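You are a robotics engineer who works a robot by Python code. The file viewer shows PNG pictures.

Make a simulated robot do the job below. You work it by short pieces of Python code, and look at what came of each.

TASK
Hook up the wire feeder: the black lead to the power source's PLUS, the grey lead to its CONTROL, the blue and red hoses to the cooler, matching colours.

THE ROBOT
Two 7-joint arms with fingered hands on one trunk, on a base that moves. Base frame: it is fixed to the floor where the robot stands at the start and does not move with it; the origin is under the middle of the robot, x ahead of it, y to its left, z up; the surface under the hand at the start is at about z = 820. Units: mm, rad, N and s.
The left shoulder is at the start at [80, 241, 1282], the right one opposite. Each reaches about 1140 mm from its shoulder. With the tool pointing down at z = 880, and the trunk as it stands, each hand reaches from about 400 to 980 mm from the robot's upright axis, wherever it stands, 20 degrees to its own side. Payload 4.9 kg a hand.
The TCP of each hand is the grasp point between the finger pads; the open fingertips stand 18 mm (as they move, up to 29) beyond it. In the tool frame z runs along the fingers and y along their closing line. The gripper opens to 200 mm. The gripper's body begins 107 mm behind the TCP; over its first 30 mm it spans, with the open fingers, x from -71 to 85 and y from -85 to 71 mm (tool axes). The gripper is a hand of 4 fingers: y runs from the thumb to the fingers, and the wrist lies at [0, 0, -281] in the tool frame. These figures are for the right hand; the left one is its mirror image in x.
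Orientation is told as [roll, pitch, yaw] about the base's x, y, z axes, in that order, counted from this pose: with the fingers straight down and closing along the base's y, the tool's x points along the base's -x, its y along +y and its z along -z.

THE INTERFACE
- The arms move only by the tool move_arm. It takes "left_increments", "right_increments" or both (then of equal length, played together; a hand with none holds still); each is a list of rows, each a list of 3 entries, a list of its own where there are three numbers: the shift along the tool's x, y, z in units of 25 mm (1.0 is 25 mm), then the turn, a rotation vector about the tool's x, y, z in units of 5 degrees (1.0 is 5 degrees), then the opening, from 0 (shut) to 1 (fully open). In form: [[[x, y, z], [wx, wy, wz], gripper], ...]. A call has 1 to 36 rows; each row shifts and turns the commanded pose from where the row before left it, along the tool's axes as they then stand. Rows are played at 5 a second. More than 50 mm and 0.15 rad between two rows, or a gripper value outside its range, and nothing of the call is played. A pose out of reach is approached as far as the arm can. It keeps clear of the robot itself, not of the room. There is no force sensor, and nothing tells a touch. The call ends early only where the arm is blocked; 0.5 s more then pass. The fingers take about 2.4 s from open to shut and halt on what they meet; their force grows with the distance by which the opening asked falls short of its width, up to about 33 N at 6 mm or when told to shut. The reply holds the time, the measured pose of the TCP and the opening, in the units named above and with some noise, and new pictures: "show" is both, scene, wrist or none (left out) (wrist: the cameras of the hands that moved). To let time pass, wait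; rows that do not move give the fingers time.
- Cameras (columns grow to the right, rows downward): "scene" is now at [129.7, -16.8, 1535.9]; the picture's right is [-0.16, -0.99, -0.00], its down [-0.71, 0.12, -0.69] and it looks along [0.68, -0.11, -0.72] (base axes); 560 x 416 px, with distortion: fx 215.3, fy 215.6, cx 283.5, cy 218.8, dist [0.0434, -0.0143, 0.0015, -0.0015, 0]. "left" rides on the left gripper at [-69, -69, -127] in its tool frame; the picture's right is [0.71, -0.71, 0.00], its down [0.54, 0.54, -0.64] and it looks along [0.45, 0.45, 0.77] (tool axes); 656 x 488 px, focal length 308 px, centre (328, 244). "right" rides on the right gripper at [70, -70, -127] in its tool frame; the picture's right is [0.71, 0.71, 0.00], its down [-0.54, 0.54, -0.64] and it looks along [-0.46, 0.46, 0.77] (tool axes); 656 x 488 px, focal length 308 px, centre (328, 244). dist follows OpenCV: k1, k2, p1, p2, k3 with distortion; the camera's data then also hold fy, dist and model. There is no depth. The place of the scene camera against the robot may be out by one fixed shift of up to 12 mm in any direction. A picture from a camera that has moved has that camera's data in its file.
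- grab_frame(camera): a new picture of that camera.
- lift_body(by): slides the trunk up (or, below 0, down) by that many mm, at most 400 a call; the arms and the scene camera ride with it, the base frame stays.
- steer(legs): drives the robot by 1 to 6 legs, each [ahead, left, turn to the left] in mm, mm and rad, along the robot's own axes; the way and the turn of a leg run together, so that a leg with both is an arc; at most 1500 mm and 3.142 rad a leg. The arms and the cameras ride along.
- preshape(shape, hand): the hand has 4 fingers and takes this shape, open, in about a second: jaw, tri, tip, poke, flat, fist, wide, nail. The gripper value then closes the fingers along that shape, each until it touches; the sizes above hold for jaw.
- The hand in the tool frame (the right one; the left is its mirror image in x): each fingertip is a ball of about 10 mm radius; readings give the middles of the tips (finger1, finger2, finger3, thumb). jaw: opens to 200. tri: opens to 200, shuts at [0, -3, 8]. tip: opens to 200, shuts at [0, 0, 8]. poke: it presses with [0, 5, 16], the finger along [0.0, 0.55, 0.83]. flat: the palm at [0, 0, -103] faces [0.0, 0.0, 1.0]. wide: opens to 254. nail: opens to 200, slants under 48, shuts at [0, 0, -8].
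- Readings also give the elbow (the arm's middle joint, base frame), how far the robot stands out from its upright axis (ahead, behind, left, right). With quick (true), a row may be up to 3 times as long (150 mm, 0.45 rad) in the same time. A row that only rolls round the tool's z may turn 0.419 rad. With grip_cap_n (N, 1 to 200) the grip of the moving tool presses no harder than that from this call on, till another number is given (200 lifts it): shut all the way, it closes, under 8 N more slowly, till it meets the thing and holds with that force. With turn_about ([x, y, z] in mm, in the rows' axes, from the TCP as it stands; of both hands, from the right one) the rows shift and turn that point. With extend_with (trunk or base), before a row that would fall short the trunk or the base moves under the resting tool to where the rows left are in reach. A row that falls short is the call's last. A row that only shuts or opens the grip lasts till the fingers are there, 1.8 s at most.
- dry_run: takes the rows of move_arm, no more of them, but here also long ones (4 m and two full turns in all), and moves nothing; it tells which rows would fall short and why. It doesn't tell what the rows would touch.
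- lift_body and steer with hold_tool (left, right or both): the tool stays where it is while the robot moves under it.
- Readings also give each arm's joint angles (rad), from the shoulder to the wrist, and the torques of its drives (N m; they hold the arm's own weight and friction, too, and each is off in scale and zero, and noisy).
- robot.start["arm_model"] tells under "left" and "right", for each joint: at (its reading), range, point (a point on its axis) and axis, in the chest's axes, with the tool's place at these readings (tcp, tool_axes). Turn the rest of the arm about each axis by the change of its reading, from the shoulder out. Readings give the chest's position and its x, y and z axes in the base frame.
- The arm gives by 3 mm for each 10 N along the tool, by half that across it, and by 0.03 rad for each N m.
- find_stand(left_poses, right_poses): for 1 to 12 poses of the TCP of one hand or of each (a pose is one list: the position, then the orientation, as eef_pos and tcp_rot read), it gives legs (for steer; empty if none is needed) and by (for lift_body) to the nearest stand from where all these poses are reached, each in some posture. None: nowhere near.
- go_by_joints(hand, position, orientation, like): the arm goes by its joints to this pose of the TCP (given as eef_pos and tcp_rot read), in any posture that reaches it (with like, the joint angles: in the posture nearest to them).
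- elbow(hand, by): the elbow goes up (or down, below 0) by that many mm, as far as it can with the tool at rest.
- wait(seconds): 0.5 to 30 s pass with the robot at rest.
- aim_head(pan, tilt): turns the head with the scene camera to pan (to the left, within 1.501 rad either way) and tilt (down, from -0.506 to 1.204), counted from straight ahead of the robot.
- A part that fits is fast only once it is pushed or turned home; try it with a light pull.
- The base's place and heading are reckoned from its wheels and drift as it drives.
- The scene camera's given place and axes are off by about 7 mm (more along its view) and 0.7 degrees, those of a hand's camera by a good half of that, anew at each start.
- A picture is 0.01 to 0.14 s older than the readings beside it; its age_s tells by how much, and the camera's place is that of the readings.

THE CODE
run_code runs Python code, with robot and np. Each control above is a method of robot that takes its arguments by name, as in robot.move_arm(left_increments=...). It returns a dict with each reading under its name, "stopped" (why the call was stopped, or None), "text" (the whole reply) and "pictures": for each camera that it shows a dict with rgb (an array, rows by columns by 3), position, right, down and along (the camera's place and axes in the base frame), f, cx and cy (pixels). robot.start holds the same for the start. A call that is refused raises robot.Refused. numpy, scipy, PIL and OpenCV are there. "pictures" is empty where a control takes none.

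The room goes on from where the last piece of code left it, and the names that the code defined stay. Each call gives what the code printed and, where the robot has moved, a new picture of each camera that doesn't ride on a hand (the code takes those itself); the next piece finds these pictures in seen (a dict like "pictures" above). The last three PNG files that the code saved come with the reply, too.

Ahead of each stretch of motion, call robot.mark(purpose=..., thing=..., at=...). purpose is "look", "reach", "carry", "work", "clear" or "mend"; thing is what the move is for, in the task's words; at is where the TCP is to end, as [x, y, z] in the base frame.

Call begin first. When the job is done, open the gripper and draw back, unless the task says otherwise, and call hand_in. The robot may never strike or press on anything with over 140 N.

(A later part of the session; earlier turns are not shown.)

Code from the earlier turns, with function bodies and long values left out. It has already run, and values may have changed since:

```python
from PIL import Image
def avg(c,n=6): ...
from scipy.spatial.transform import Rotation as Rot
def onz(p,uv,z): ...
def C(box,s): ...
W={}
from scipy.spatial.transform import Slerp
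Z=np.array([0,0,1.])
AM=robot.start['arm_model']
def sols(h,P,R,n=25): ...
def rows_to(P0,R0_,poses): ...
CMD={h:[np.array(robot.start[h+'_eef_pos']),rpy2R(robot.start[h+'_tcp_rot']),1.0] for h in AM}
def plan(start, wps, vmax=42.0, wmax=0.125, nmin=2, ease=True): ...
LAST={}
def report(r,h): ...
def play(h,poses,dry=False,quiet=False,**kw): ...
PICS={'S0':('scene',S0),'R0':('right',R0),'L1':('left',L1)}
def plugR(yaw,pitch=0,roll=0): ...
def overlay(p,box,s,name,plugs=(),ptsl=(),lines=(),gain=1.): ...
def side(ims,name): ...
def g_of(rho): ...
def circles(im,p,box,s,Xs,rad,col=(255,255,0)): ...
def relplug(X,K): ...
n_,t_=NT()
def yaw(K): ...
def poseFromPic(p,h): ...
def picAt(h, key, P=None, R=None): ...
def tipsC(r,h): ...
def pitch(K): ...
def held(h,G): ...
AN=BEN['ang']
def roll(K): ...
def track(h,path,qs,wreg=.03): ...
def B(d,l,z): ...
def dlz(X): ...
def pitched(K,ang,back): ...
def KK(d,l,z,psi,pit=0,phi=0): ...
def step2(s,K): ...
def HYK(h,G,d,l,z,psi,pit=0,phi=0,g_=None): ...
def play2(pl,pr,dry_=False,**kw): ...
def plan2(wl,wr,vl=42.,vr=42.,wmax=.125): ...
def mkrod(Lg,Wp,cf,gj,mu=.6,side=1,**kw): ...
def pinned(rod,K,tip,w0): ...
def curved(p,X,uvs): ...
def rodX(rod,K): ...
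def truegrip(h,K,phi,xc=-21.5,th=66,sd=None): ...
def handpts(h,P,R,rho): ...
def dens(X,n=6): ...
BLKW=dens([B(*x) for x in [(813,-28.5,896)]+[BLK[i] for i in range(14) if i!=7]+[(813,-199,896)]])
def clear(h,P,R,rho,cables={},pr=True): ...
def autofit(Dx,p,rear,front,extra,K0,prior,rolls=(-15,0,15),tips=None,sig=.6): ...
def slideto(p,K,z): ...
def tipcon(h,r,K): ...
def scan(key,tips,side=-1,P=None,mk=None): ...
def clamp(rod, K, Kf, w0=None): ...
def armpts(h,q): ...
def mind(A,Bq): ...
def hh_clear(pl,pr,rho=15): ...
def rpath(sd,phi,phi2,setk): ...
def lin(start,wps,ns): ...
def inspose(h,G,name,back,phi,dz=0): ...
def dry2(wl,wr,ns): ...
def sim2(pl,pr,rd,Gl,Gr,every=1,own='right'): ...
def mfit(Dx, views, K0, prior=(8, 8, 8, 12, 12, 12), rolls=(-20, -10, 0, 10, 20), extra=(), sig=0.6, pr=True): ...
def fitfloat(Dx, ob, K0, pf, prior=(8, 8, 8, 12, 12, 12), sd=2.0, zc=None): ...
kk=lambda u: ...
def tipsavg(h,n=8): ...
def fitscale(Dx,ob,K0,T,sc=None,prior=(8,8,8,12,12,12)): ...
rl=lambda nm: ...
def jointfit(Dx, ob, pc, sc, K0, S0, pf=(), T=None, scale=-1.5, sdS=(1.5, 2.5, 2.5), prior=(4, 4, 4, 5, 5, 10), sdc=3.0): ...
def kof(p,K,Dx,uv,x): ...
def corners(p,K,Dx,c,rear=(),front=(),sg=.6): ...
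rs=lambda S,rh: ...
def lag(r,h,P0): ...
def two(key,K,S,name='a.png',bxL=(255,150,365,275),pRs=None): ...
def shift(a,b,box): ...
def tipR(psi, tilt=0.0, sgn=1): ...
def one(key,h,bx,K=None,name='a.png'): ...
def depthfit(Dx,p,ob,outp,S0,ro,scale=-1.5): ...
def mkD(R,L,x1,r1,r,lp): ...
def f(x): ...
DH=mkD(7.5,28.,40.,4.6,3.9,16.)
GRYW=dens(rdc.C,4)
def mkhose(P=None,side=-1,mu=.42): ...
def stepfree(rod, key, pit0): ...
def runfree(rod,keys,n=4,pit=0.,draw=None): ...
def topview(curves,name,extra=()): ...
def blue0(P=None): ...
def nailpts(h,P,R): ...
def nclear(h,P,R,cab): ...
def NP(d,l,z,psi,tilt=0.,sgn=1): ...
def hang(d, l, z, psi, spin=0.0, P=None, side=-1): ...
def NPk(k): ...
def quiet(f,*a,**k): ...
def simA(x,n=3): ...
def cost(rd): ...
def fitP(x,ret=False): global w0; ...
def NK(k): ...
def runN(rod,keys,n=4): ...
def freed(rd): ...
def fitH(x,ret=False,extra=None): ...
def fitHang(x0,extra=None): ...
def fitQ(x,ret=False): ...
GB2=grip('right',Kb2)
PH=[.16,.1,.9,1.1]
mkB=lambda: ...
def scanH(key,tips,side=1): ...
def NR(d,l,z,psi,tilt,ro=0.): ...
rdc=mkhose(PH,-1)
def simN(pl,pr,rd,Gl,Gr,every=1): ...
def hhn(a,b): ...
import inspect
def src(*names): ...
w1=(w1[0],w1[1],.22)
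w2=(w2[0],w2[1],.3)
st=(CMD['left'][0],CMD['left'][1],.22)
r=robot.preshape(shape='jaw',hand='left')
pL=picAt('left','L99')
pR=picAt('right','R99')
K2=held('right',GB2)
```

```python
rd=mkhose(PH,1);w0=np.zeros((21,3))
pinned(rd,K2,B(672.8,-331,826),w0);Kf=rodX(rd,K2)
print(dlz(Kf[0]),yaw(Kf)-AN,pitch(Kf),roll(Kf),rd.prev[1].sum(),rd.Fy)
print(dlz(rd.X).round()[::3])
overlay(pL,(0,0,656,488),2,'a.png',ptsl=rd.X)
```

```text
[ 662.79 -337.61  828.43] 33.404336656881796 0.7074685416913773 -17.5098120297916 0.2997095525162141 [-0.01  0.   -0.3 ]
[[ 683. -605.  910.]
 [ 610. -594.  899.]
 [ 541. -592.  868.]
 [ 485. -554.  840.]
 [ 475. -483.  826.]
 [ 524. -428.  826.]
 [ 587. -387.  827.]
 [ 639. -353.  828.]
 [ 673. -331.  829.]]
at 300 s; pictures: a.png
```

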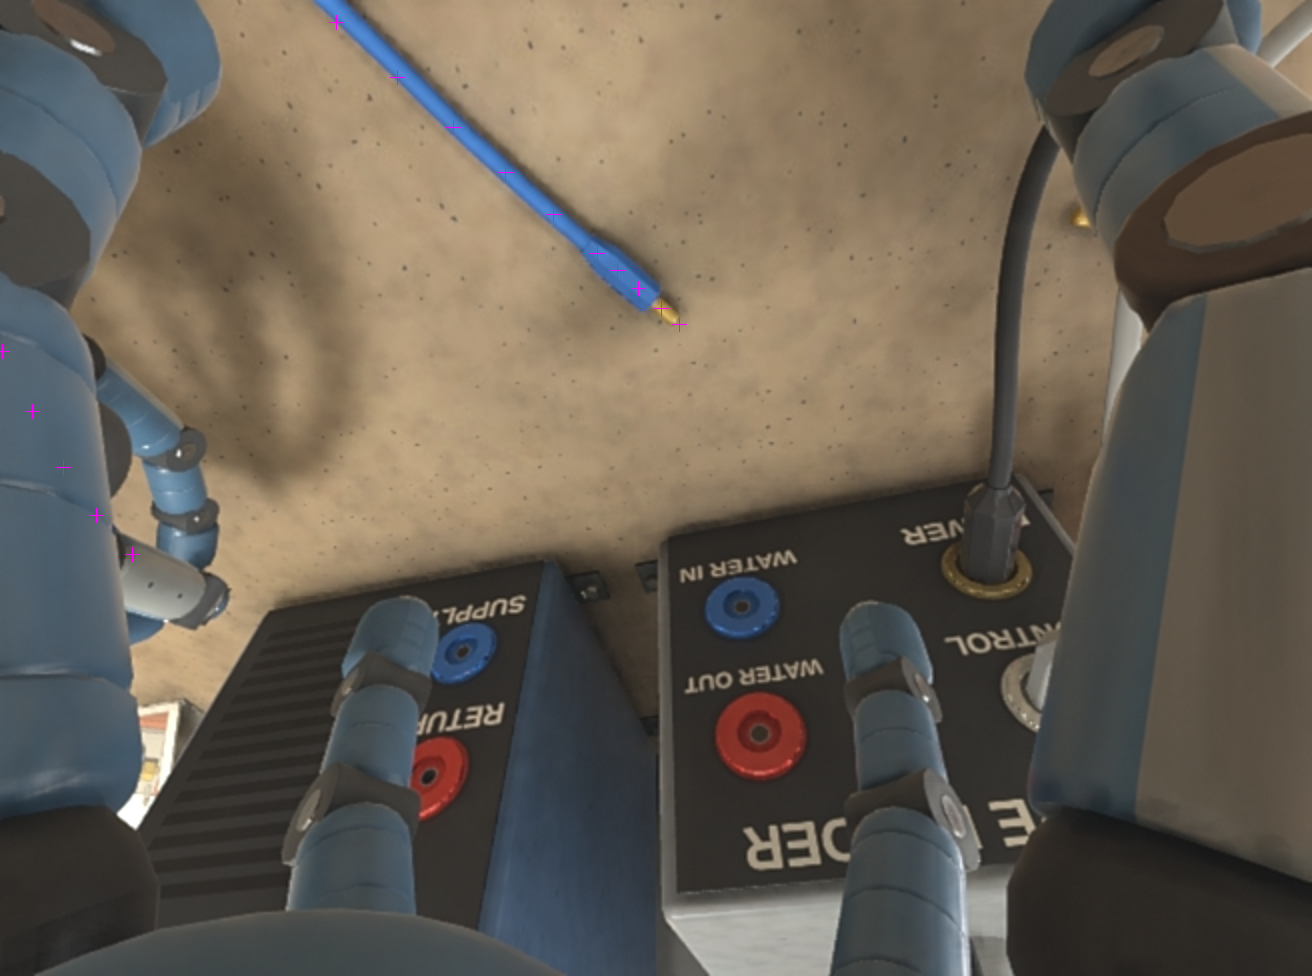

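```python
import copy
rd0=copy.deepcopy(rd)
def runK(rod,keys,n=6,out=None):
    for k0,k1 in zip(keys[:-1],keys[1:]):
        mb=1e9
        for t in np.linspace(0,1,n+1)[1:]:
            k=np.array(k0,float)*(1-t)+np.array(k1,float)*t;K=KK(*k);rod.step(K);mb=min(mb,mind(dens(rod.X,3),np.r_[BLKW,GRYW])-8.5)
            if out is not None: out.append((k,rod.X.copy()))
        Kf=rodX(rod,K);print(k1,'free',dlz(Kf[0]).round(),'head %.0f pitch %.0f roll %.0f'%(yaw(Kf)-AN,pitch(Kf),roll(Kf)),'M',rod.M.round(3),'N %.2f loops %.0f'%(rod.prev[1].sum(),mb))
    return Kf
k0=(722,-612,906,-10,-6,22)
for ks in ([(735,-608,1050,-15,-10,21),(745,-600,1150,-22,-15,20),(745,-600,1190,-22,-15,20),(745,-600,1210,-22,-15,20),(745,-600,1230,-22,-15,20)],
           [(735,-608,1050,-15,-10,21),(740,-590,1150,-25,-10,20),(740,-580,1200,-30,-5,20),(740,-580,1230,-30,-5,20),(740,-580,1250,-30,-5,20)],
           [(735,-608,1050,-15,-10,21),(740,-600,1150,-15,-20,30),(740,-600,1190,-15,-25,35),(740,-600,1210,-15,-25,35)]):
    r_=copy.deepcopy(rd0);runK(r_,[k0]+ks);print()
```

```text
(735, -608, 1050, -15, -10, 21) free [ 657. -330.  828.] head 56 pitch -3 roll -65 M [-0.01 -0.06  0.03] N 0.13 loops 129
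(745, -600, 1150, -22, -15, 20) free [ 659. -332.  832.] head 59 pitch -31 roll -65 M [-0.01 -0.07  0.02] N 0.06 loops 129
(745, -600, 1190, -22, -15, 20) free [ 667. -377.  834.] head 50 pitch -43 roll -68 M [-0.02 -0.08  0.02] N 0.03 loops 141
(745, -600, 1210, -22, -15, 20) free [ 669. -404.  835.] head 44 pitch -50 roll -71 M [-0.02 -0.08  0.02] N 0.02 loops 180
(745, -600, 1230, -22, -15, 20) free [ 664. -429.  838.] head 39 pitch -56 roll -75 M [-0.02 -0.08  0.02] N 0.00 loops 206

(735, -608, 1050, -15, -10, 21) free [ 657. -330.  828.] head 56 pitch -3 roll -65 M [-0.01 -0.06  0.03] N 0.13 loops 129
(740, -590, 1150, -25, -10, 20) free [ 659. -328.  831.] head 57 pitch -28 roll -67 M [-0.01 -0.07  0.03] N 0.09 loops 129
(740, -580, 1200, -30, -5, 20) free [ 661. -328.  833.] head 58 pitch -39 roll -68 M [-0.01 -0.07  0.03] N 0.05 loops 129
(740, -580, 1230, -30, -5, 20) free [ 677. -365.  835.] head 47 pitch -49 roll -72 M [-0.02 -0.07  0.03] N 0.02 loops 130
(740, -580, 1250, -30, -5, 20) free [ 680. -396.  837.] head 39 pitch -55 roll -76 M [-0.02 -0.07  0.03] N 0.00 loops 171

(735, -608, 1050, -15, -10, 21) free [ 657. -330.  828.] head 56 pitch -3 roll -65 M [-0.01 -0.06  0.03] N 0.13 loops 129
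(740, -600, 1150, -15, -20, 30) free [ 652. -356.  833.] head 55 pitch -34 roll -67 M [-0.02 -0.07  0.03] N 0.05 loops 129
(740, -600, 1190, -15, -25, 35) free [ 637. -401.  835.] head 51 pitch -49 roll -71 M [-0.02 -0.08  0.04] N 0.01 loops 162
(740, -600, 1210, -15, -25, 35) free [ 624. -422.  838.] head 52 pitch -56 roll -73 M [-0.02 -0.08  0.04] N 0.00 loops 205
at 300 s; pictures: none, as the robot has not moved
```

```python
keysR=[k0,(735,-608,1050,-15,-10,21),(745,-600,1150,-22,-15,20),(745,-600,1200,-22,-15,20)]
r1_=copy.deepcopy(rd0);trace=[];Kp=runK(r1_,keysR,out=trace)
hose=dens(r1_.X[:-4],4);wR=[HYK('right',GB2,*k) for k in keysR[1:]]
print(np.array(AM['left']['range']).round(2).tolist())
def pre(h,K,phi,off,xc=-20,th=69,sd='T'):
    P,R=truegrip(h,K,phi,xc,th,sd);Rk=plugR(yaw(K),pitch(K),phi);return P+Rk@np.array(off,float),R
qL=np.array(LAST['r']['left_joint angles'])
for sd in 'TLR':
  for phi in (-45,-35,-20,0):
    o=[]
    for off in ([-28,0,36],[-24,0,2],[0,0,0]):
        P,R=pre('left',Kp,phi,off,sd=sd);c=clear('left',P,R,23,{'grey':GRYW,'hose':hose},False);o.append({k:round(v) for k,v in c.items()})
    P,R=pre('left',Kp,phi,[0,0,0],sd=sd)
    path=[(p[0],p[1]) for p in lin(CMD['left'],[(P,R,0)],[8])];tr=track('left',path,qL)
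    print(sd,phi,o[1],o[2],'hh %.0f'%hh_clear((P,R),wR[-1],23),'turn %.0f'%np.degrees(Rot.from_matrix(CMD['left'][1].T@R).magnitude()),'q',tr[-1][0].round(2),'mg %.2f'%min(t[1] for t in tr),'e %.1f'%max(t[2] for t in tr))
```

```text
(735, -608, 1050, -15, -10, 21) free [ 657. -330.  828.] head 56 pitch -3 roll -65 M [-0.01 -0.06  0.03] N 0.13 loops 129
(745, -600, 1150, -22, -15, 20) free [ 659. -332.  832.] head 59 pitch -31 roll -65 M [-0.01 -0.07  0.02] N 0.06 loops 129
(745, -600, 1200, -22, -15, 20) free [ 667. -389.  835.] head 48 pitch -46 roll -69 M [-0.02 -0.08  0.02] N 0.03 loops 143
[[-1.87, 1.87], [-1.15, 2.16], [-2.57, 2.57], [0.03, 2.57], [-2.86, 2.86], [-2.01, 2.01], [-3.0, 3.0]]
T -45 {'bench': 21, 'box': 141, 'grey': 149, 'hose': 4, 'black': 168} {'bench': 2, 'box': 128, 'grey': 129, 'hose': 4, 'black': 146} hh 123 turn 83 q [-1.52  0.15  0.8   1.69 -0.58 -1.5  -1.74] mg 0.20 e 0.1
T -35 {'bench': 21, 'box': 134, 'grey': 151, 'hose': 6, 'black': 162} {'bench': 3, 'box': 123, 'grey': 130, 'hose': 5, 'black': 147} hh 108 turn 90 q [-1.52  0.2   0.85  1.67 -0.58 -1.54 -1.96] mg 0.21 e 0.1
T -20 {'bench': 23, 'box': 123, 'grey': 158, 'hose': 8, 'black': 156} {'bench': 5, 'box': 111, 'grey': 138, 'hose': 6, 'black': 141} hh 86 turn 102 q [-1.52  0.29  0.94  1.62 -0.62 -1.58 -2.28] mg 0.24 e 0.1
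T 0 {'bench': 28, 'box': 110, 'grey': 157, 'hose': 11, 'black': 156} {'bench': 9, 'box': 103, 'grey': 145, 'hose': 8, 'black': 139} hh 61 turn 119 q [-1.5   0.42  1.02  1.53 -0.74 -1.63 -2.68] mg 0.27 e 0.0
L -45 {'bench': 21, 'box': 141, 'grey': 168, 'hose': 4, 'black': 168} {'bench': 2, 'box': 128, 'grey': 158, 'hose': 4, 'black': 154} hh 123 turn 34 q [-1.58  1.34  2.27  1.69 -1.19 -0.38 -1.16] mg 0.22 e 0.1
L -35 {'bench': 21, 'box': 134, 'grey': 165, 'hose': 6, 'black': 162} {'bench': 3, 'box': 123, 'grey': 155, 'hose': 5, 'black': 147} hh 108 turn 29 q [-1.56  1.34  2.24  1.67 -1.29 -0.46 -1.24] mg 0.22 e 0.1
L -20 {'bench': 23, 'box': 123, 'grey': 158, 'hose': 8, 'black': 156} {'bench': 5, 'box': 111, 'grey': 147, 'hose': 6, 'black': 141} hh 86 turn 27 q [-1.54  1.31  2.18  1.62 -1.43 -0.6  -1.34] mg 0.23 e 0.1
L 0 {'bench': 28, 'box': 110, 'grey': 157, 'hose': 11, 'black': 156} {'bench': 9, 'box': 103, 'grey': 145, 'hose': 8, 'black': 139} hh 61 turn 35 q [-1.62  1.03  1.85  1.53 -1.34 -1.05 -1.45] mg 0.22 e 0.1
R -45 {'bench': 21, 'box': 130, 'grey': 168, 'hose': 4, 'black': 168} {'bench': 2, 'box': 119, 'grey': 158, 'hose': 4, 'black': 154} hh 123 turn 168 q [ 0.23  0.26 -1.24  1.69 -0.3  -1.64 -3.  ] mg 0.00 e 0.5
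R -35 {'bench': 21, 'box': 119, 'grey': 165, 'hose': 6, 'black': 162} {'bench': 3, 'box': 108, 'grey': 155, 'hose': 5, 'black': 147} hh 108 turn 177 q [ 0.3   0.64 -1.64  1.67  0.14 -1.71 -2.78] mg 0.00 e 0.4
R -20 {'bench': 23, 'box': 110, 'grey': 158, 'hose': 8, 'black': 156} {'bench': 5, 'box': 99, 'grey': 147, 'hose': 6, 'black': 141} hh 86 turn 170 q [-1.51  1.35  2.22  1.62 -1.46 -0.55  1.79] mg 0.29 e 0.1
R 0 {'bench': 28, 'box': 107, 'grey': 157, 'hose': 11, 'black': 156} {'bench': 9, 'box': 97, 'grey': 145, 'hose': 8, 'black': 139} hh 61 turn 153 q [-1.51  1.28  2.1   1.53 -1.6  -0.76  1.66] mg 0.27 e 0.1
at 300 s; pictures: none, as the robot has not moved
```

```python
phi=-32
Pl,Rl=pre('left',Kp,phi,[-30,0,85]);print(dlz(Pl))
wl=[(Pl,Rl,g_of(24))]
pl,pr=plan2(wl,wR,vl=30,vr=30);print(len(pl))
# gripper closes early
pl=[(p[0],p[1],max(g_of(24),1-(i+1)*.1)) for i,p in enumerate(pl)]
r_=copy.deepcopy(rd0)
for a,b in zip(pl,pr):
    K=(b[0]+b[1]@GB2[0],b[1]@GB2[1]);r_.step(K);hs=dens(r_.X,3);rho=(a[2]*100+10)/2**.5
    c=clear('left',a[0],a[1],rho,{'grey':GRYW,'hose':hs},False);cr=clear('right',b[0],b[1],12,{},False)
    print(dlz(a[0]).round(),dlz(K[0]).round(),'%.2f'%a[2],{k:round(v) for k,v in c.items()},'Rbox %.0f'%cr['box'],'hh %.0f'%hh_clear(a,b,min(rho,40)),dlz(r_.X[-1]).round())
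play2(pl,pr,True)
Pi,Ri=truegrip('left',(W['f_in']-n_*1.4,plugR(AN,0)),0,-20,69,'T');clear('left',Pi,Ri,14,{'grey':GRYW})
print([ (round(s[0],2),s[1].round(2)) for s in sols('left',Pi,Ri,12)[:5]])
```

```text
[ 642.48 -346.63  927.63]
15
[ 623. -335.  995.] [ 723. -612.  916.] 0.90 {'bench': 155, 'box': 94, 'grey': 82, 'hose': 148, 'black': 112} Rbox 94 hh 106 [ 673. -331.  829.]
[ 624. -336.  991.] [ 724. -612.  935.] 0.80 {'bench': 148, 'box': 97, 'grey': 82, 'hose': 144, 'black': 108} Rbox 92 hh 92 [ 673. -331.  829.]
[ 626. -337.  986.] [ 726. -611.  957.] 0.70 {'bench': 141, 'box': 100, 'grey': 80, 'hose': 140, 'black': 105} Rbox 90 hh 80 [ 672. -329.  829.]
[ 627. -338.  980.] [ 728. -611.  979.] 0.60 {'bench': 134, 'box': 102, 'grey': 81, 'hose': 129, 'black': 104} Rbox 88 hh 75 [ 670. -326.  829.]
[ 629. -339.  975.] [ 730. -610. 1001.] 0.50 {'bench': 128, 'box': 105, 'grey': 85, 'hose': 120, 'black': 105} Rbox 85 hh 71 [ 668. -324.  829.]
[ 630. -340.  970.] [ 732. -609. 1023.] 0.40 {'bench': 123, 'box': 109, 'grey': 91, 'hose': 112, 'black': 107} Rbox 83 hh 67 [ 665. -321.  829.]
[ 632. -340.  965.] [ 734. -608. 1045.] 0.30 {'bench': 118, 'box': 114, 'grey': 98, 'hose': 105, 'black': 112} Rbox 80 hh 66 [ 664. -320.  828.]
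[ 633. -341.  959.] [ 737. -607. 1066.] 0.24 {'bench': 112, 'box': 118, 'grey': 102, 'hose': 93, 'black': 115} Rbox 78 hh 40 [ 663. -320.  826.]
[ 635. -342.  954.] [ 740. -605. 1088.] 0.24 {'bench': 106, 'box': 122, 'grey': 103, 'hose': 80, 'black': 114} Rbox 76 hh 20 [ 663. -320.  826.]
[ 636. -343.  949.] [ 742. -602. 1109.] 0.24 {'bench': 100, 'box': 126, 'grey': 104, 'hose': 64, 'black': 114} Rbox 79 hh 15 [ 663. -320.  826.]
[ 638. -344.  944.] [ 744. -601. 1131.] 0.24 {'bench': 93, 'box': 132, 'grey': 107, 'hose': 48, 'black': 115} Rbox 88 hh 28 [ 663. -320.  826.]
[ 639. -345.  939.] [ 745. -600. 1153.] 0.24 {'bench': 87, 'box': 138, 'grey': 110, 'hose': 36, 'black': 117} Rbox 103 hh 51 [ 664. -324.  826.]
[ 641. -346.  933.] [ 745. -600. 1175.] 0.24 {'bench': 81, 'box': 135, 'grey': 111, 'hose': 39, 'black': 113} Rbox 118 hh 73 [ 668. -350.  826.]
[ 642. -346.  929.] [ 745. -600. 1192.] 0.24 {'bench': 76, 'box': 132, 'grey': 107, 'hose': 46, 'black': 110} Rbox 130 hh 86 [ 670. -369.  826.]
[ 642. -347.  928.] [ 745. -600. 1200.] 0.24 {'bench': 74, 'box': 131, 'grey': 106, 'hose': 53, 'black': 109} Rbox 136 hh 92 [ 672. -383.  826.]
15 ['every row is in reach']
{'bench': 42.1, 'box': 7.3, 'grey': 70.0, 'black': 69.0}
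[(np.float64(0.68), array([ 0.05, -0.07, -0.6 ,  1.65,  2.18,  0.67,  0.24])), (np.float64(0.57), array([ 1.06, -0.41, -1.22,  1.65,  2.29,  0.34, -0.28])), (np.float64(0.44), array([ 1.31, -0.71, -1.1 ,  1.65,  0.16, -0.19,  1.51])), (np.float64(0.12), array([-0.29, -0.06, -0.29,  1.65, -0.96, -0.69, -2.88])), (np.float64(0.01), array([ 0.03,  1.32, -2.56,  1.65,  0.05, -1.54, -1.38]))]
at 300 s; pictures: scene
```

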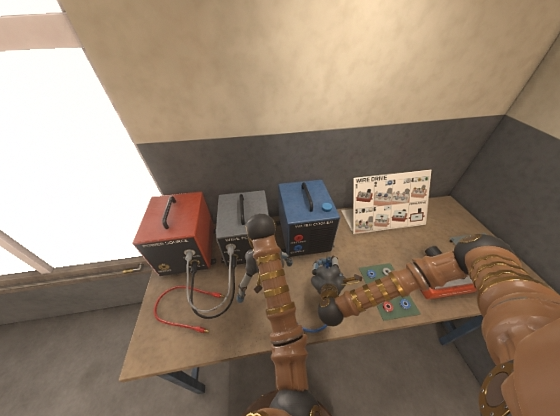

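```python
Pg,Rg=pre('left',Kp,phi,[0,0,0])
for sd in 'TL':
  Pg,Rg=pre('left',Kp,phi,[0,0,0],sd=sd)
  for ph_i in (0,-15,15):
    Pi,Ri=truegrip('left',(W['f_in']-n_*1.4,plugR(AN,0)),ph_i,-20,69,sd)
    path=[(p[0],p[1]) for p in lin(CMD['left'],[(Pg,Rg,0),(Pi-n_*60,Ri,0),(Pi,Ri,0)],[8,10,2])];tr=track('left',path,qL)
    print(sd,ph_i,tr[7][0].round(2),tr[-1][0].round(2),'mg %.2f'%min(t[1] for t in tr[8:]),'e %.1f'%max(t[2] for t in tr),dlz(tr[-1][3]).round(),clear('left',Pi,Ri,14,{'grey':GRYW},False)['bench'].round())
Pg,Rg=pre('left',Kp,phi,[0,0,0]);Pi,Ri=truegrip('left',(W['f_in']-n_*1.4,plugR(AN,0)),0,-20,69,'T')
ps=lin(CMD['left'],[(Pg,Rg,0),(Pi-n_*60,Ri,0),(Pi,Ri,0)],[10,12,2]);print(robot.dry_run(left_increments=rows_to(*CMD['left'][:2],ps))['text'][:600])
```

```text
T 0 [-1.52  0.22  0.87  1.67 -0.58 -1.55 -2.02] [-1.53 -0.09  0.86  1.65 -0.94 -0.77 -2.8 ] mg 0.20 e 0.2 [ 200.  -72. 1033.] 42.0
T -15 [-1.52  0.22  0.87  1.67 -0.58 -1.55 -2.02] [-1.5  -0.14  0.84  1.67 -0.86 -0.67 -2.58] mg 0.35 e 0.2 [ 197.  -50. 1034.] 32.0
T 15 [-1.52  0.22  0.87  1.67 -0.58 -1.55 -2.02] [-1.52 -0.03  0.85  1.6  -1.06 -0.84 -2.99] mg 0.02 e 0.4 [ 201.  -99. 1033.] 32.0
L 0 [-1.55  1.34  2.23  1.67 -1.32 -0.48 -1.26] [-1.87  0.66  2.01  1.65 -0.1  -0.19 -2.89] mg 0.00 e 37.5 [ 128. -347. 1118.] 42.0
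L -15 [-1.55  1.34  2.23  1.67 -1.32 -0.48 -1.26] [-1.87  0.64  2.03  1.67  0.29 -0.28 -3.  ] mg 0.00 e 44.5 [ 130. -337. 1111.] 32.0
L 15 [-1.55  1.34  2.23  1.67 -1.32 -0.48 -1.26] [-1.55  1.06  2.26  1.6  -1.94  0.36 -1.78] mg 0.07 e 0.3 [ 207. -463. 1241.] 32.0
every row is in reach
left fingertips at the last pose, as now bent (base frame): [[853.0, -56.0, 969.0], [800.0, -70.0, 824.0], [834.0, -221.0, 823.0], [889.0, -208.0, 968.0]]
at 300 s; pictures: scene
```

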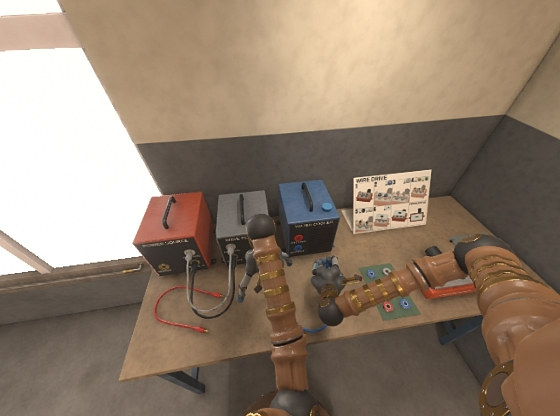

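```python
R0=CMD['left'][1];zl=Rl[:,2];Rup=Rot.align_vectors([[0,0,-1]],[zl])[0].as_matrix()@Rl
print(np.degrees(Rot.from_matrix(R0.T@Rup).magnitude()),np.degrees(Rot.from_matrix(Rl.T@Rup).magnitude()))
Rm=Slerp([0,1],Rot.from_matrix([Rup,Rl]))(.25).as_matrix()
Rm=Slerp([0,1],Rot.from_matrix([R0,Rm]))(.85).as_matrix()
wl=[(B(634,-332,975),Rm,g_of(24)),(Pl,Rl,g_of(24))]
pl=plan(CMD['left'],wl,30,.125);pr=plan(CMD['right'],wR,30);print(len(pl),len(pr))
n=max(len(pl),len(pr));pr=pr+[pr[-1]]*(n-len(pr));pl=pl+[pl[-1]]*(n-len(pl))
pl=[(p[0],p[1],max(g_of(24),1-(i+1)*.1)) for i,p in enumerate(pl)]
r_=copy.deepcopy(rd0)
for a,b in zip(pl,pr):
    K=(b[0]+b[1]@GB2[0],b[1]@GB2[1]);r_.step(K);hs=dens(r_.X,3);rho=(a[2]*100+10)/2**.5
    c=clear('left',a[0],a[1],rho,{'grey':GRYW,'hose':hs},False);cr=clear('right',b[0],b[1],12,{},False)
    print(dlz(a[0]).round(),dlz(K[0]).round(),'%.2f'%a[2],{k:round(v) for k,v in c.items()},'Rbox %.0f'%cr['box'],'hh %.0f'%hh_clear(a,b,min(rho,40)),dlz(r_.X[-1]).round())
x=play2(pl,pr,True)
```

```text
89.44522970769361 27.64381052356819
16 12
[ 622. -334.  997.] [ 723. -612.  919.] 0.90 {'bench': 159, 'box': 95, 'grey': 82, 'hose': 152, 'black': 112} Rbox 94 hh 107 [ 673. -331.  829.]
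[ 622. -334.  997.] [ 725. -612.  943.] 0.80 {'bench': 158, 'box': 97, 'grey': 83, 'hose': 152, 'black': 110} Rbox 91 hh 95 [ 673. -330.  829.]
[ 623. -333.  997.] [ 728. -611.  971.] 0.70 {'bench': 158, 'box': 100, 'grey': 81, 'hose': 149, 'black': 108} Rbox 88 hh 85 [ 671. -327.  829.]
[ 623. -332.  996.] [ 730. -610. 1000.] 0.60 {'bench': 157, 'box': 102, 'grey': 82, 'hose': 147, 'black': 109} Rbox 85 hh 84 [ 668. -324.  829.]
[ 624. -332.  995.] [ 733. -609. 1028.] 0.50 {'bench': 156, 'box': 104, 'grey': 85, 'hose': 144, 'black': 110} Rbox 82 hh 88 [ 665. -321.  828.]
[ 625. -331.  994.] [ 736. -608. 1056.] 0.40 {'bench': 154, 'box': 108, 'grey': 91, 'hose': 137, 'black': 114} Rbox 79 hh 89 [ 664. -320.  827.]
[ 626. -331.  992.] [ 739. -605. 1084.] 0.30 {'bench': 152, 'box': 112, 'grey': 97, 'hose': 126, 'black': 119} Rbox 76 hh 94 [ 663. -320.  826.]
[ 627. -331.  990.] [ 743. -602. 1111.] 0.24 {'bench': 150, 'box': 116, 'grey': 100, 'hose': 112, 'black': 122} Rbox 80 hh 83 [ 663. -320.  826.]
[ 629. -331.  987.] [ 745. -600. 1139.] 0.24 {'bench': 146, 'box': 119, 'grey': 99, 'hose': 93, 'black': 121} Rbox 93 hh 73 [ 663. -321.  826.]
[ 631. -331.  983.] [ 745. -600. 1168.] 0.24 {'bench': 142, 'box': 122, 'grey': 99, 'hose': 84, 'black': 120} Rbox 113 hh 80 [ 665. -338.  826.]
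[ 633. -332.  978.] [ 745. -600. 1190.] 0.24 {'bench': 136, 'box': 126, 'grey': 100, 'hose': 85, 'black': 119} Rbox 128 hh 86 [ 669. -367.  826.]
[ 635. -333.  969.] [ 745. -600. 1200.] 0.24 {'bench': 126, 'box': 125, 'grey': 101, 'hose': 84, 'black': 118} Rbox 136 hh 85 [ 671. -381.  826.]
[ 638. -337.  956.] [ 745. -600. 1200.] 0.24 {'bench': 109, 'box': 125, 'grey': 106, 'hose': 76, 'black': 115} Rbox 136 hh 79 [ 672. -385.  826.]
[ 640. -342.  943.] [ 745. -600. 1200.] 0.24 {'bench': 93, 'box': 127, 'grey': 106, 'hose': 66, 'black': 111} Rbox 136 hh 79 [ 672. -385.  826.]
[ 642. -345.  933.] [ 745. -600. 1200.] 0.24 {'bench': 80, 'box': 130, 'grey': 106, 'hose': 58, 'black': 110} Rbox 136 hh 87 [ 672. -386.  826.]
[ 642. -347.  928.] [ 745. -600. 1200.] 0.24 {'bench': 74, 'box': 131, 'grey': 106, 'hose': 55, 'black': 109} Rbox 136 hh 92 [ 672. -386.  826.]
16 ['every row is in reach']
at 300 s; pictures: scene
```

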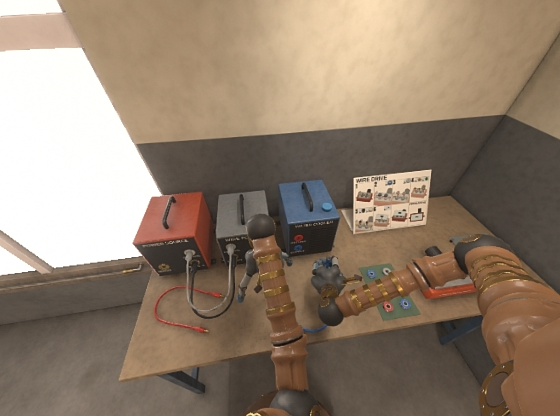

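```python
robot.mark(purpose='reach',thing='blue hose, feeder end',at=[float(v) for v in Pl])
r=play2(pl,pr,grip_cap_n=16)
```

```text
left t 304.8 stopped None pos [ 700.8 -193.5  928.3] err [-0.12 -2.47  0.67] rot err deg [ 0.18 -0.19  0.32] w 47.5
  q [-1.855, 0.241, 1.281, 1.929, -0.63, -1.658, -2.22] elbow [211.9, -163.3, 1048.8] chest z 1477.8
  tips [[-32.4, -0.1, 8.2], [-0.3, 33.4, 7.8], [34.2, 0.8, 7.4], [0.4, -33.6, 7.4]]
right t 304.8 stopped None pos [ 835.1 -408.9 1210.5] err [0.96 0.14 1.43] rot err deg [-0.34 -0.23  0.16] w 12.1
  q [0.836, 1.503, -1.85, 2.41, 0.478, -1.963, -0.819] elbow [673.2, -735.8, 1436.8] chest z 1477.8
  tips [[14.5, 0.3, 7.9], [-0.2, 15.1, 8.6], [-12.1, 1.1, 7.7], [0.3, -14.2, 7.5]]
at 305 s; pictures: scene
```

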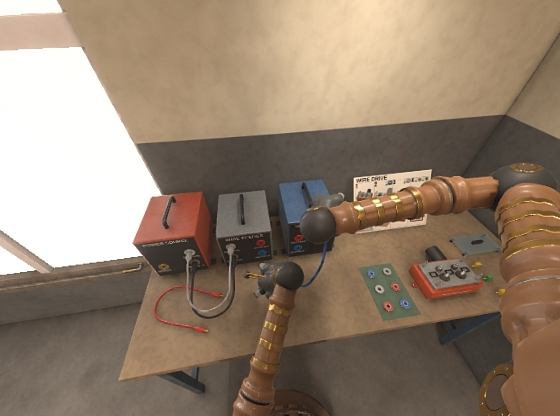

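```python
PICS['L100']=('left',avg('left',3));PICS['R100']=('right',avg('right',3));PICS['S100']=('scene',avg('scene',4))
pL=picAt('left','L100');pR=picAt('right','R100');print(poseFromPic(PICS['L100'][1],'left')[0]-CMD['left'][0])
Kq=rodX(r_,held('right',GB2))
side([overlay(pL,(0,0,656,488),1.3,None,[(DH,*Kq)],ptsl=r_.X[:-4]),overlay(pR,(0,0,656,488),1.3,None,ptsl=r_.X[:-4])],'a.png')
```

```text
[-0.16 -2.17 -0.85]
at 305 s; pictures: a.png
```

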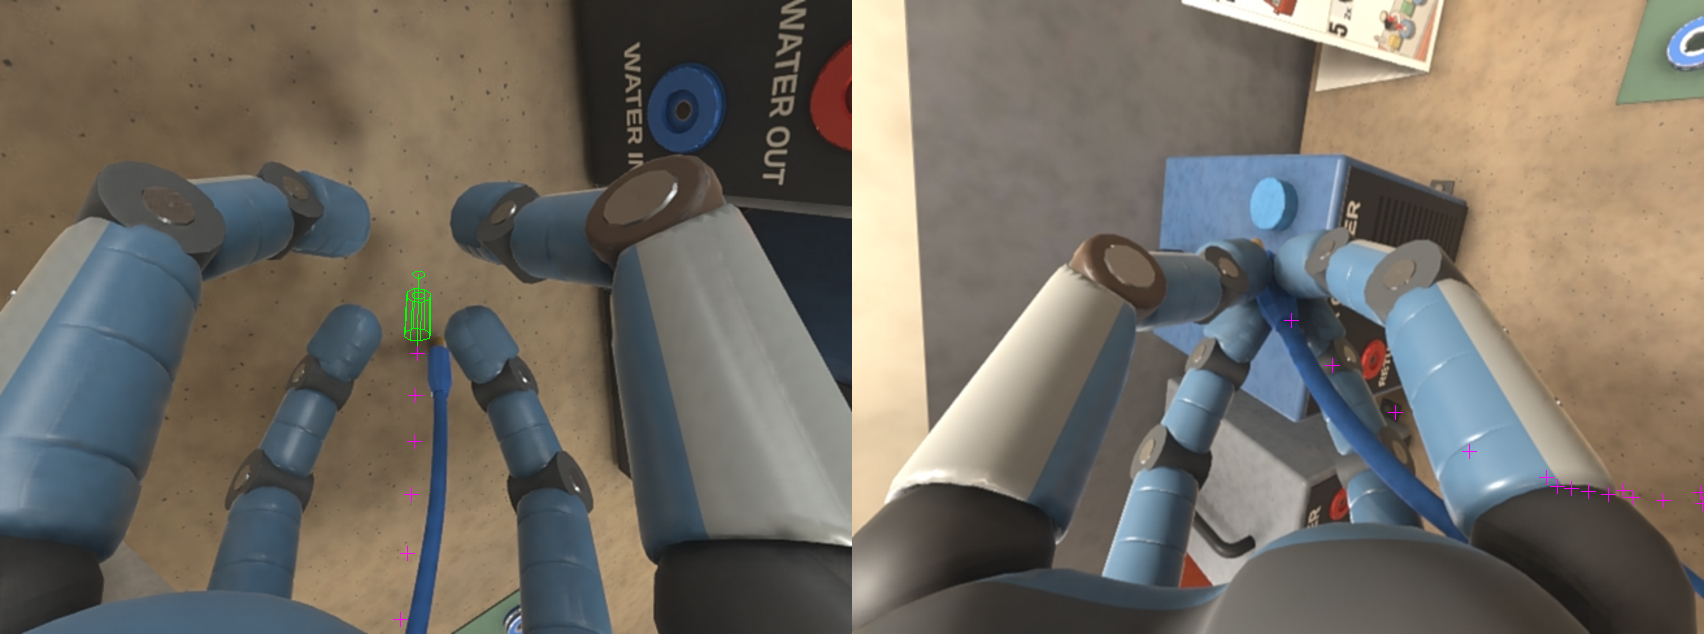

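```python
a=dict(pR,rgb=PICS['R99'][1]['rgb']);bx=(270,150,390,300)
K2=held('right',GB2)
ims=[circles(overlay(q,bx,6,None,[(DH,*K2)] if i==2 else [],gain=1.7),q,bx,6,tipsC(r,'right') if i==2 else [],10) for i,q in enumerate((a,pR,pR))]
side(ims,'a.png')
print(relplug(tipsC(r,'right'),K2).round(1))
rr=robot.wait(seconds=0.5);print(rr['right_fingertips'])
```

```text
[[-22.8 -13.7  -0.4]
 [-22.2   1.  -15.2]
 [-16.3  12.1  -1.8]
 [-15.6  -0.5  13.3]]
[[14.5, 0.3, 7.9], [-0.2, 15.1, 8.6], [-12.1, 1.1, 7.7], [0.3, -14.2, 7.5]]
at 306 s; pictures: scene
```

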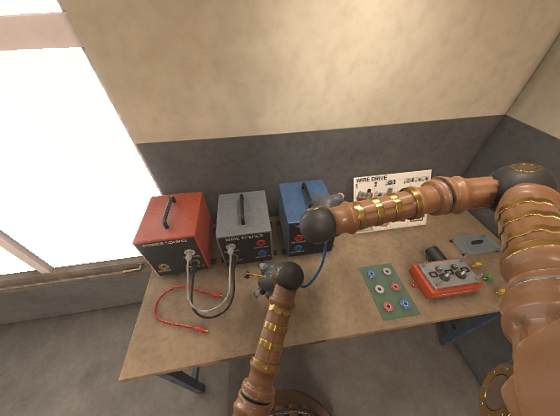

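```python
side(ims,'b.png')
```

```text
at 306 s; pictures: none, as the robot has not moved
```

View /tmp/b.png

```text
The path /tmp/b.png does not exist. Please provide a valid path.
```

```python
import os;print(os.getcwd(),[i.size for i in ims])
side([i.resize((600,750)) for i in ims],'c.png')
```

```text
/workdir/runs/start0 [(720, 900), (720, 900), (720, 900)]
at 306 s; pictures: c.png
```

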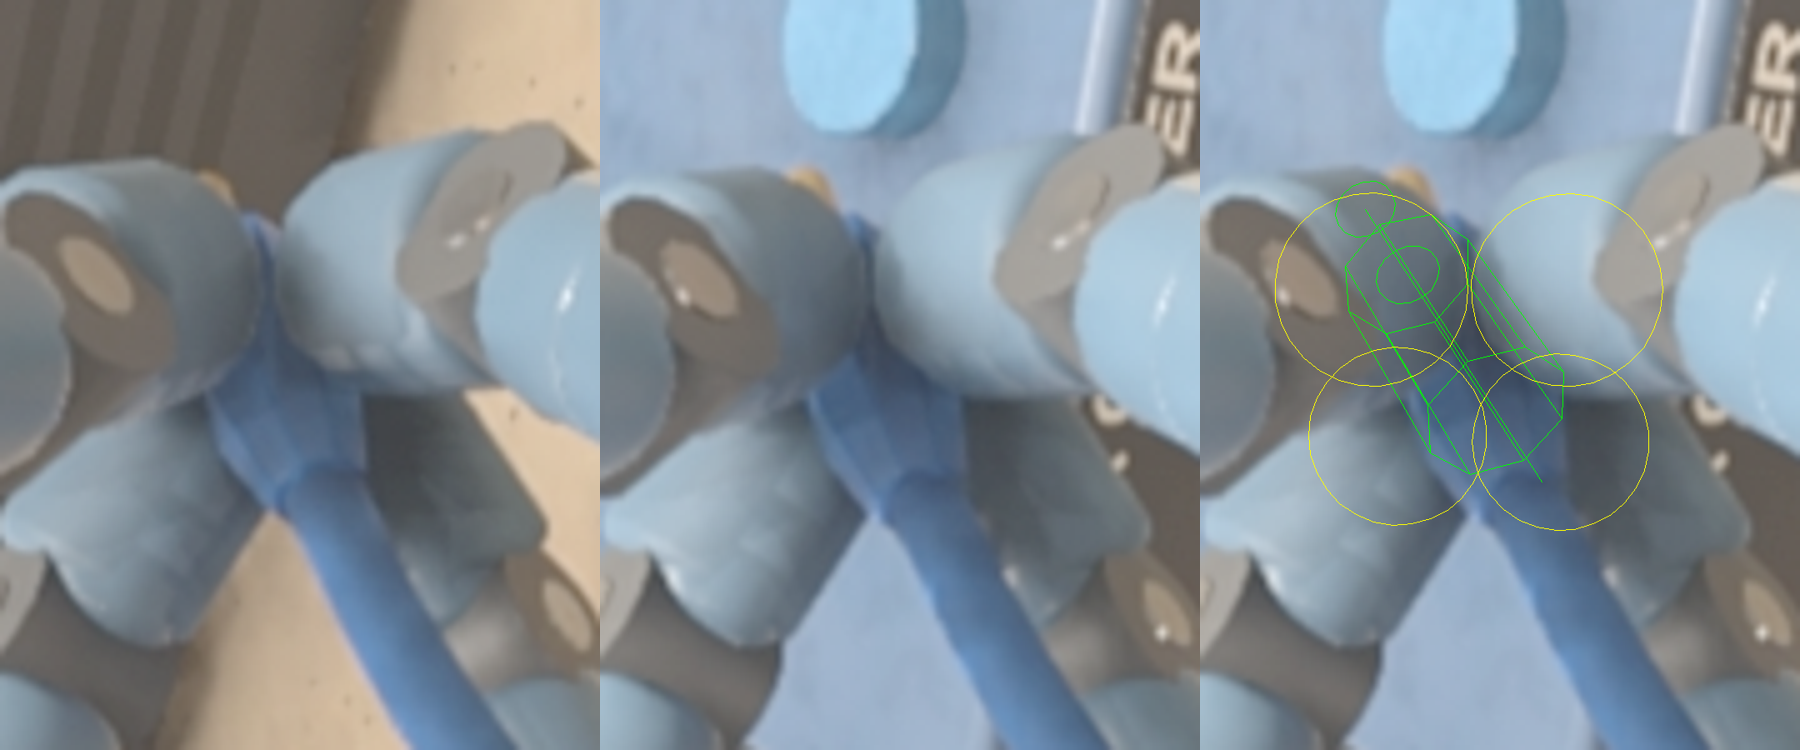

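```python
bx=(310,245,370,325);s=14
overlay(pL,bx,s,'a.png',gain=1.5)
pS=PICS['S100'][1];Image.fromarray(pS['rgb']).crop((230,190,370,330)).resize((1120,1120),Image.BICUBIC).save('b.png')
```

```text
at 306 s; pictures: a.png, b.png
```

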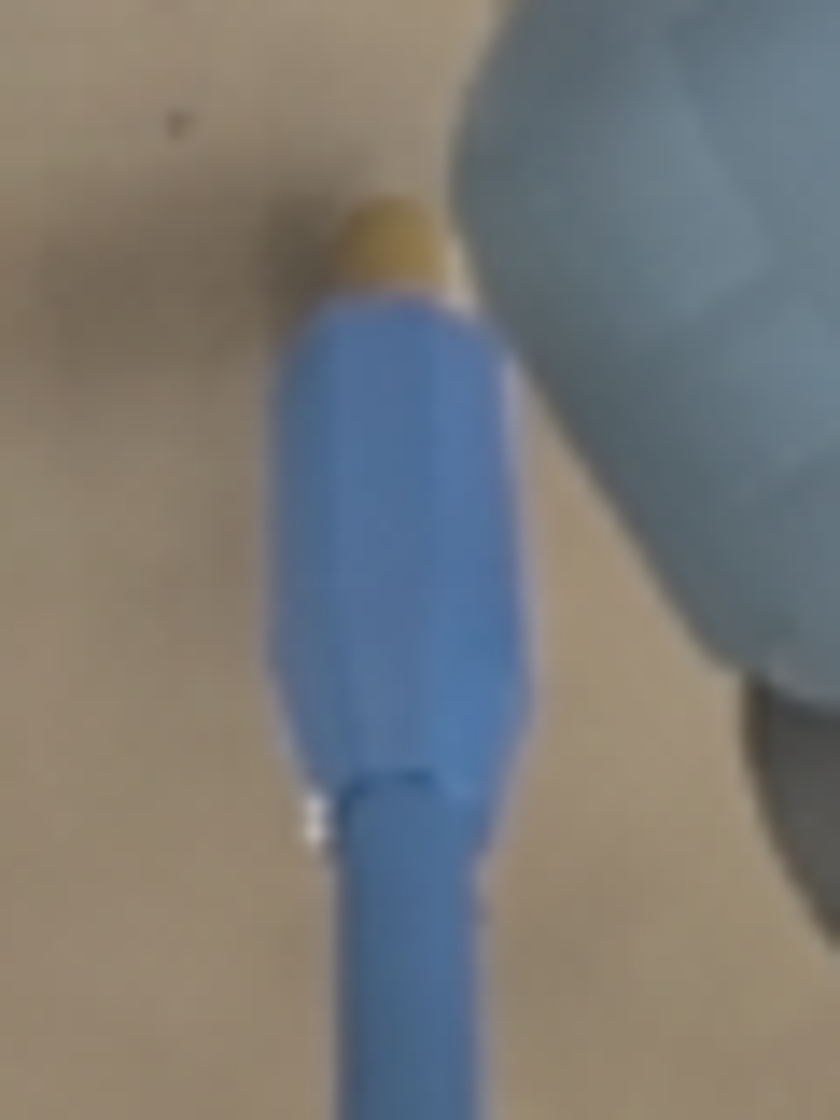

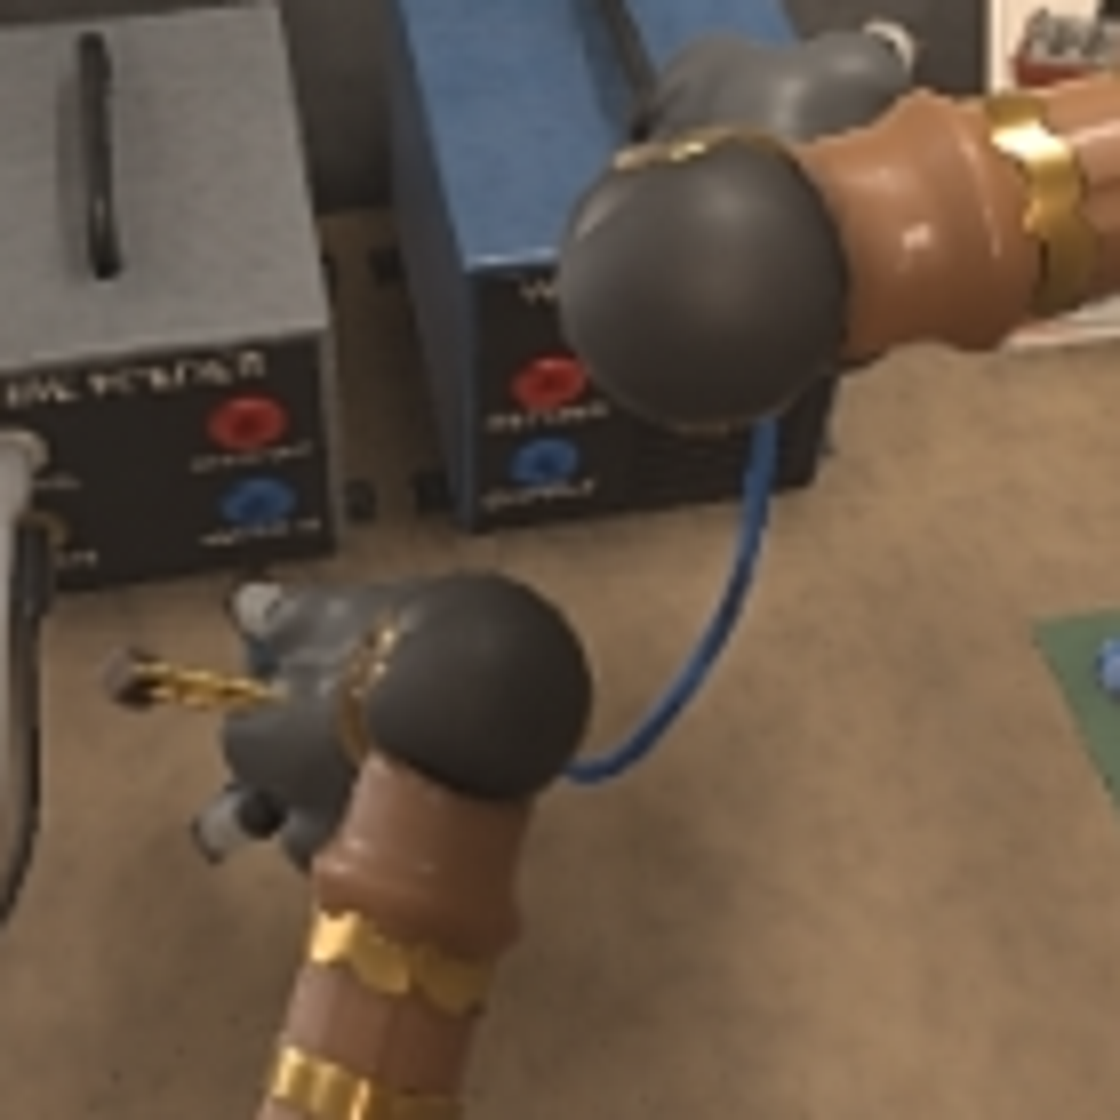

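```python
c=C(bx,s);tipX=onz(pL,c(392,232),824);print(dlz(tipX))
K2=held('right',GB2)
for dp in (0,-6,-10,-14):
    K2b=pitched(K2,dp,19)
    rd=mkhose(PH,1);pinned(rd,K2b,tipX+Z*2,r_.w);Kq=rodX(rd,K2b)
    print(dp,'%.1f'%pitch(K2b),dlz(Kq[0]).round(1),'head %.1f pitch %.1f roll %.1f'%(yaw(Kq)-AN,pitch(Kq),roll(Kq)),'N %.3f'%rd.prev[1].sum(),rd.Fy.round(3),dlz(rd.X[-1]).round(1))
    if dp==-10: rdb,Kb_,K2n=rd,Kq,K2b
side([overlay(pL,(260,200,420,488),3.5,None,[(DH,*Kb_)],ptsl=rdb.X[:-4],gain=1.3),overlay(pS,(230,190,370,330),7,None,ptsl=rdb.X[:-4])],'a.png')
overlay(pL,bx,s,'b.png',[(DH,*Kb_)],gain=1.5)
```

```text
[ 673.27 -435.8   824.  ]
0 -15.0 [ 666.6 -439.3  835. ] head 27.6 pitch -50.8 roll -74.5 N 0.073 [-0.02 -0.03 -0.53] [ 673.3 -435.8  825.7]
-6 -20.6 [ 666.9 -439.2  835.4] head 28.5 pitch -53.0 roll -74.5 N 0.042 [-0.01 -0.02 -0.56] [ 673.3 -435.8  825.9]
-10 -24.4 [ 667.2 -439.2  835.7] head 29.3 pitch -54.4 roll -74.4 N 0.019 [-0.   -0.01 -0.58] [ 673.3 -435.8  826. ]
-14 -28.1 [ 667.4 -439.2  837.5] head 30.0 pitch -55.4 roll -74.0 N 0.000 [ 0.01  0.   -0.6 ] [ 673.3 -435.8  827.7]
at 306 s; pictures: a.png, b.png
```

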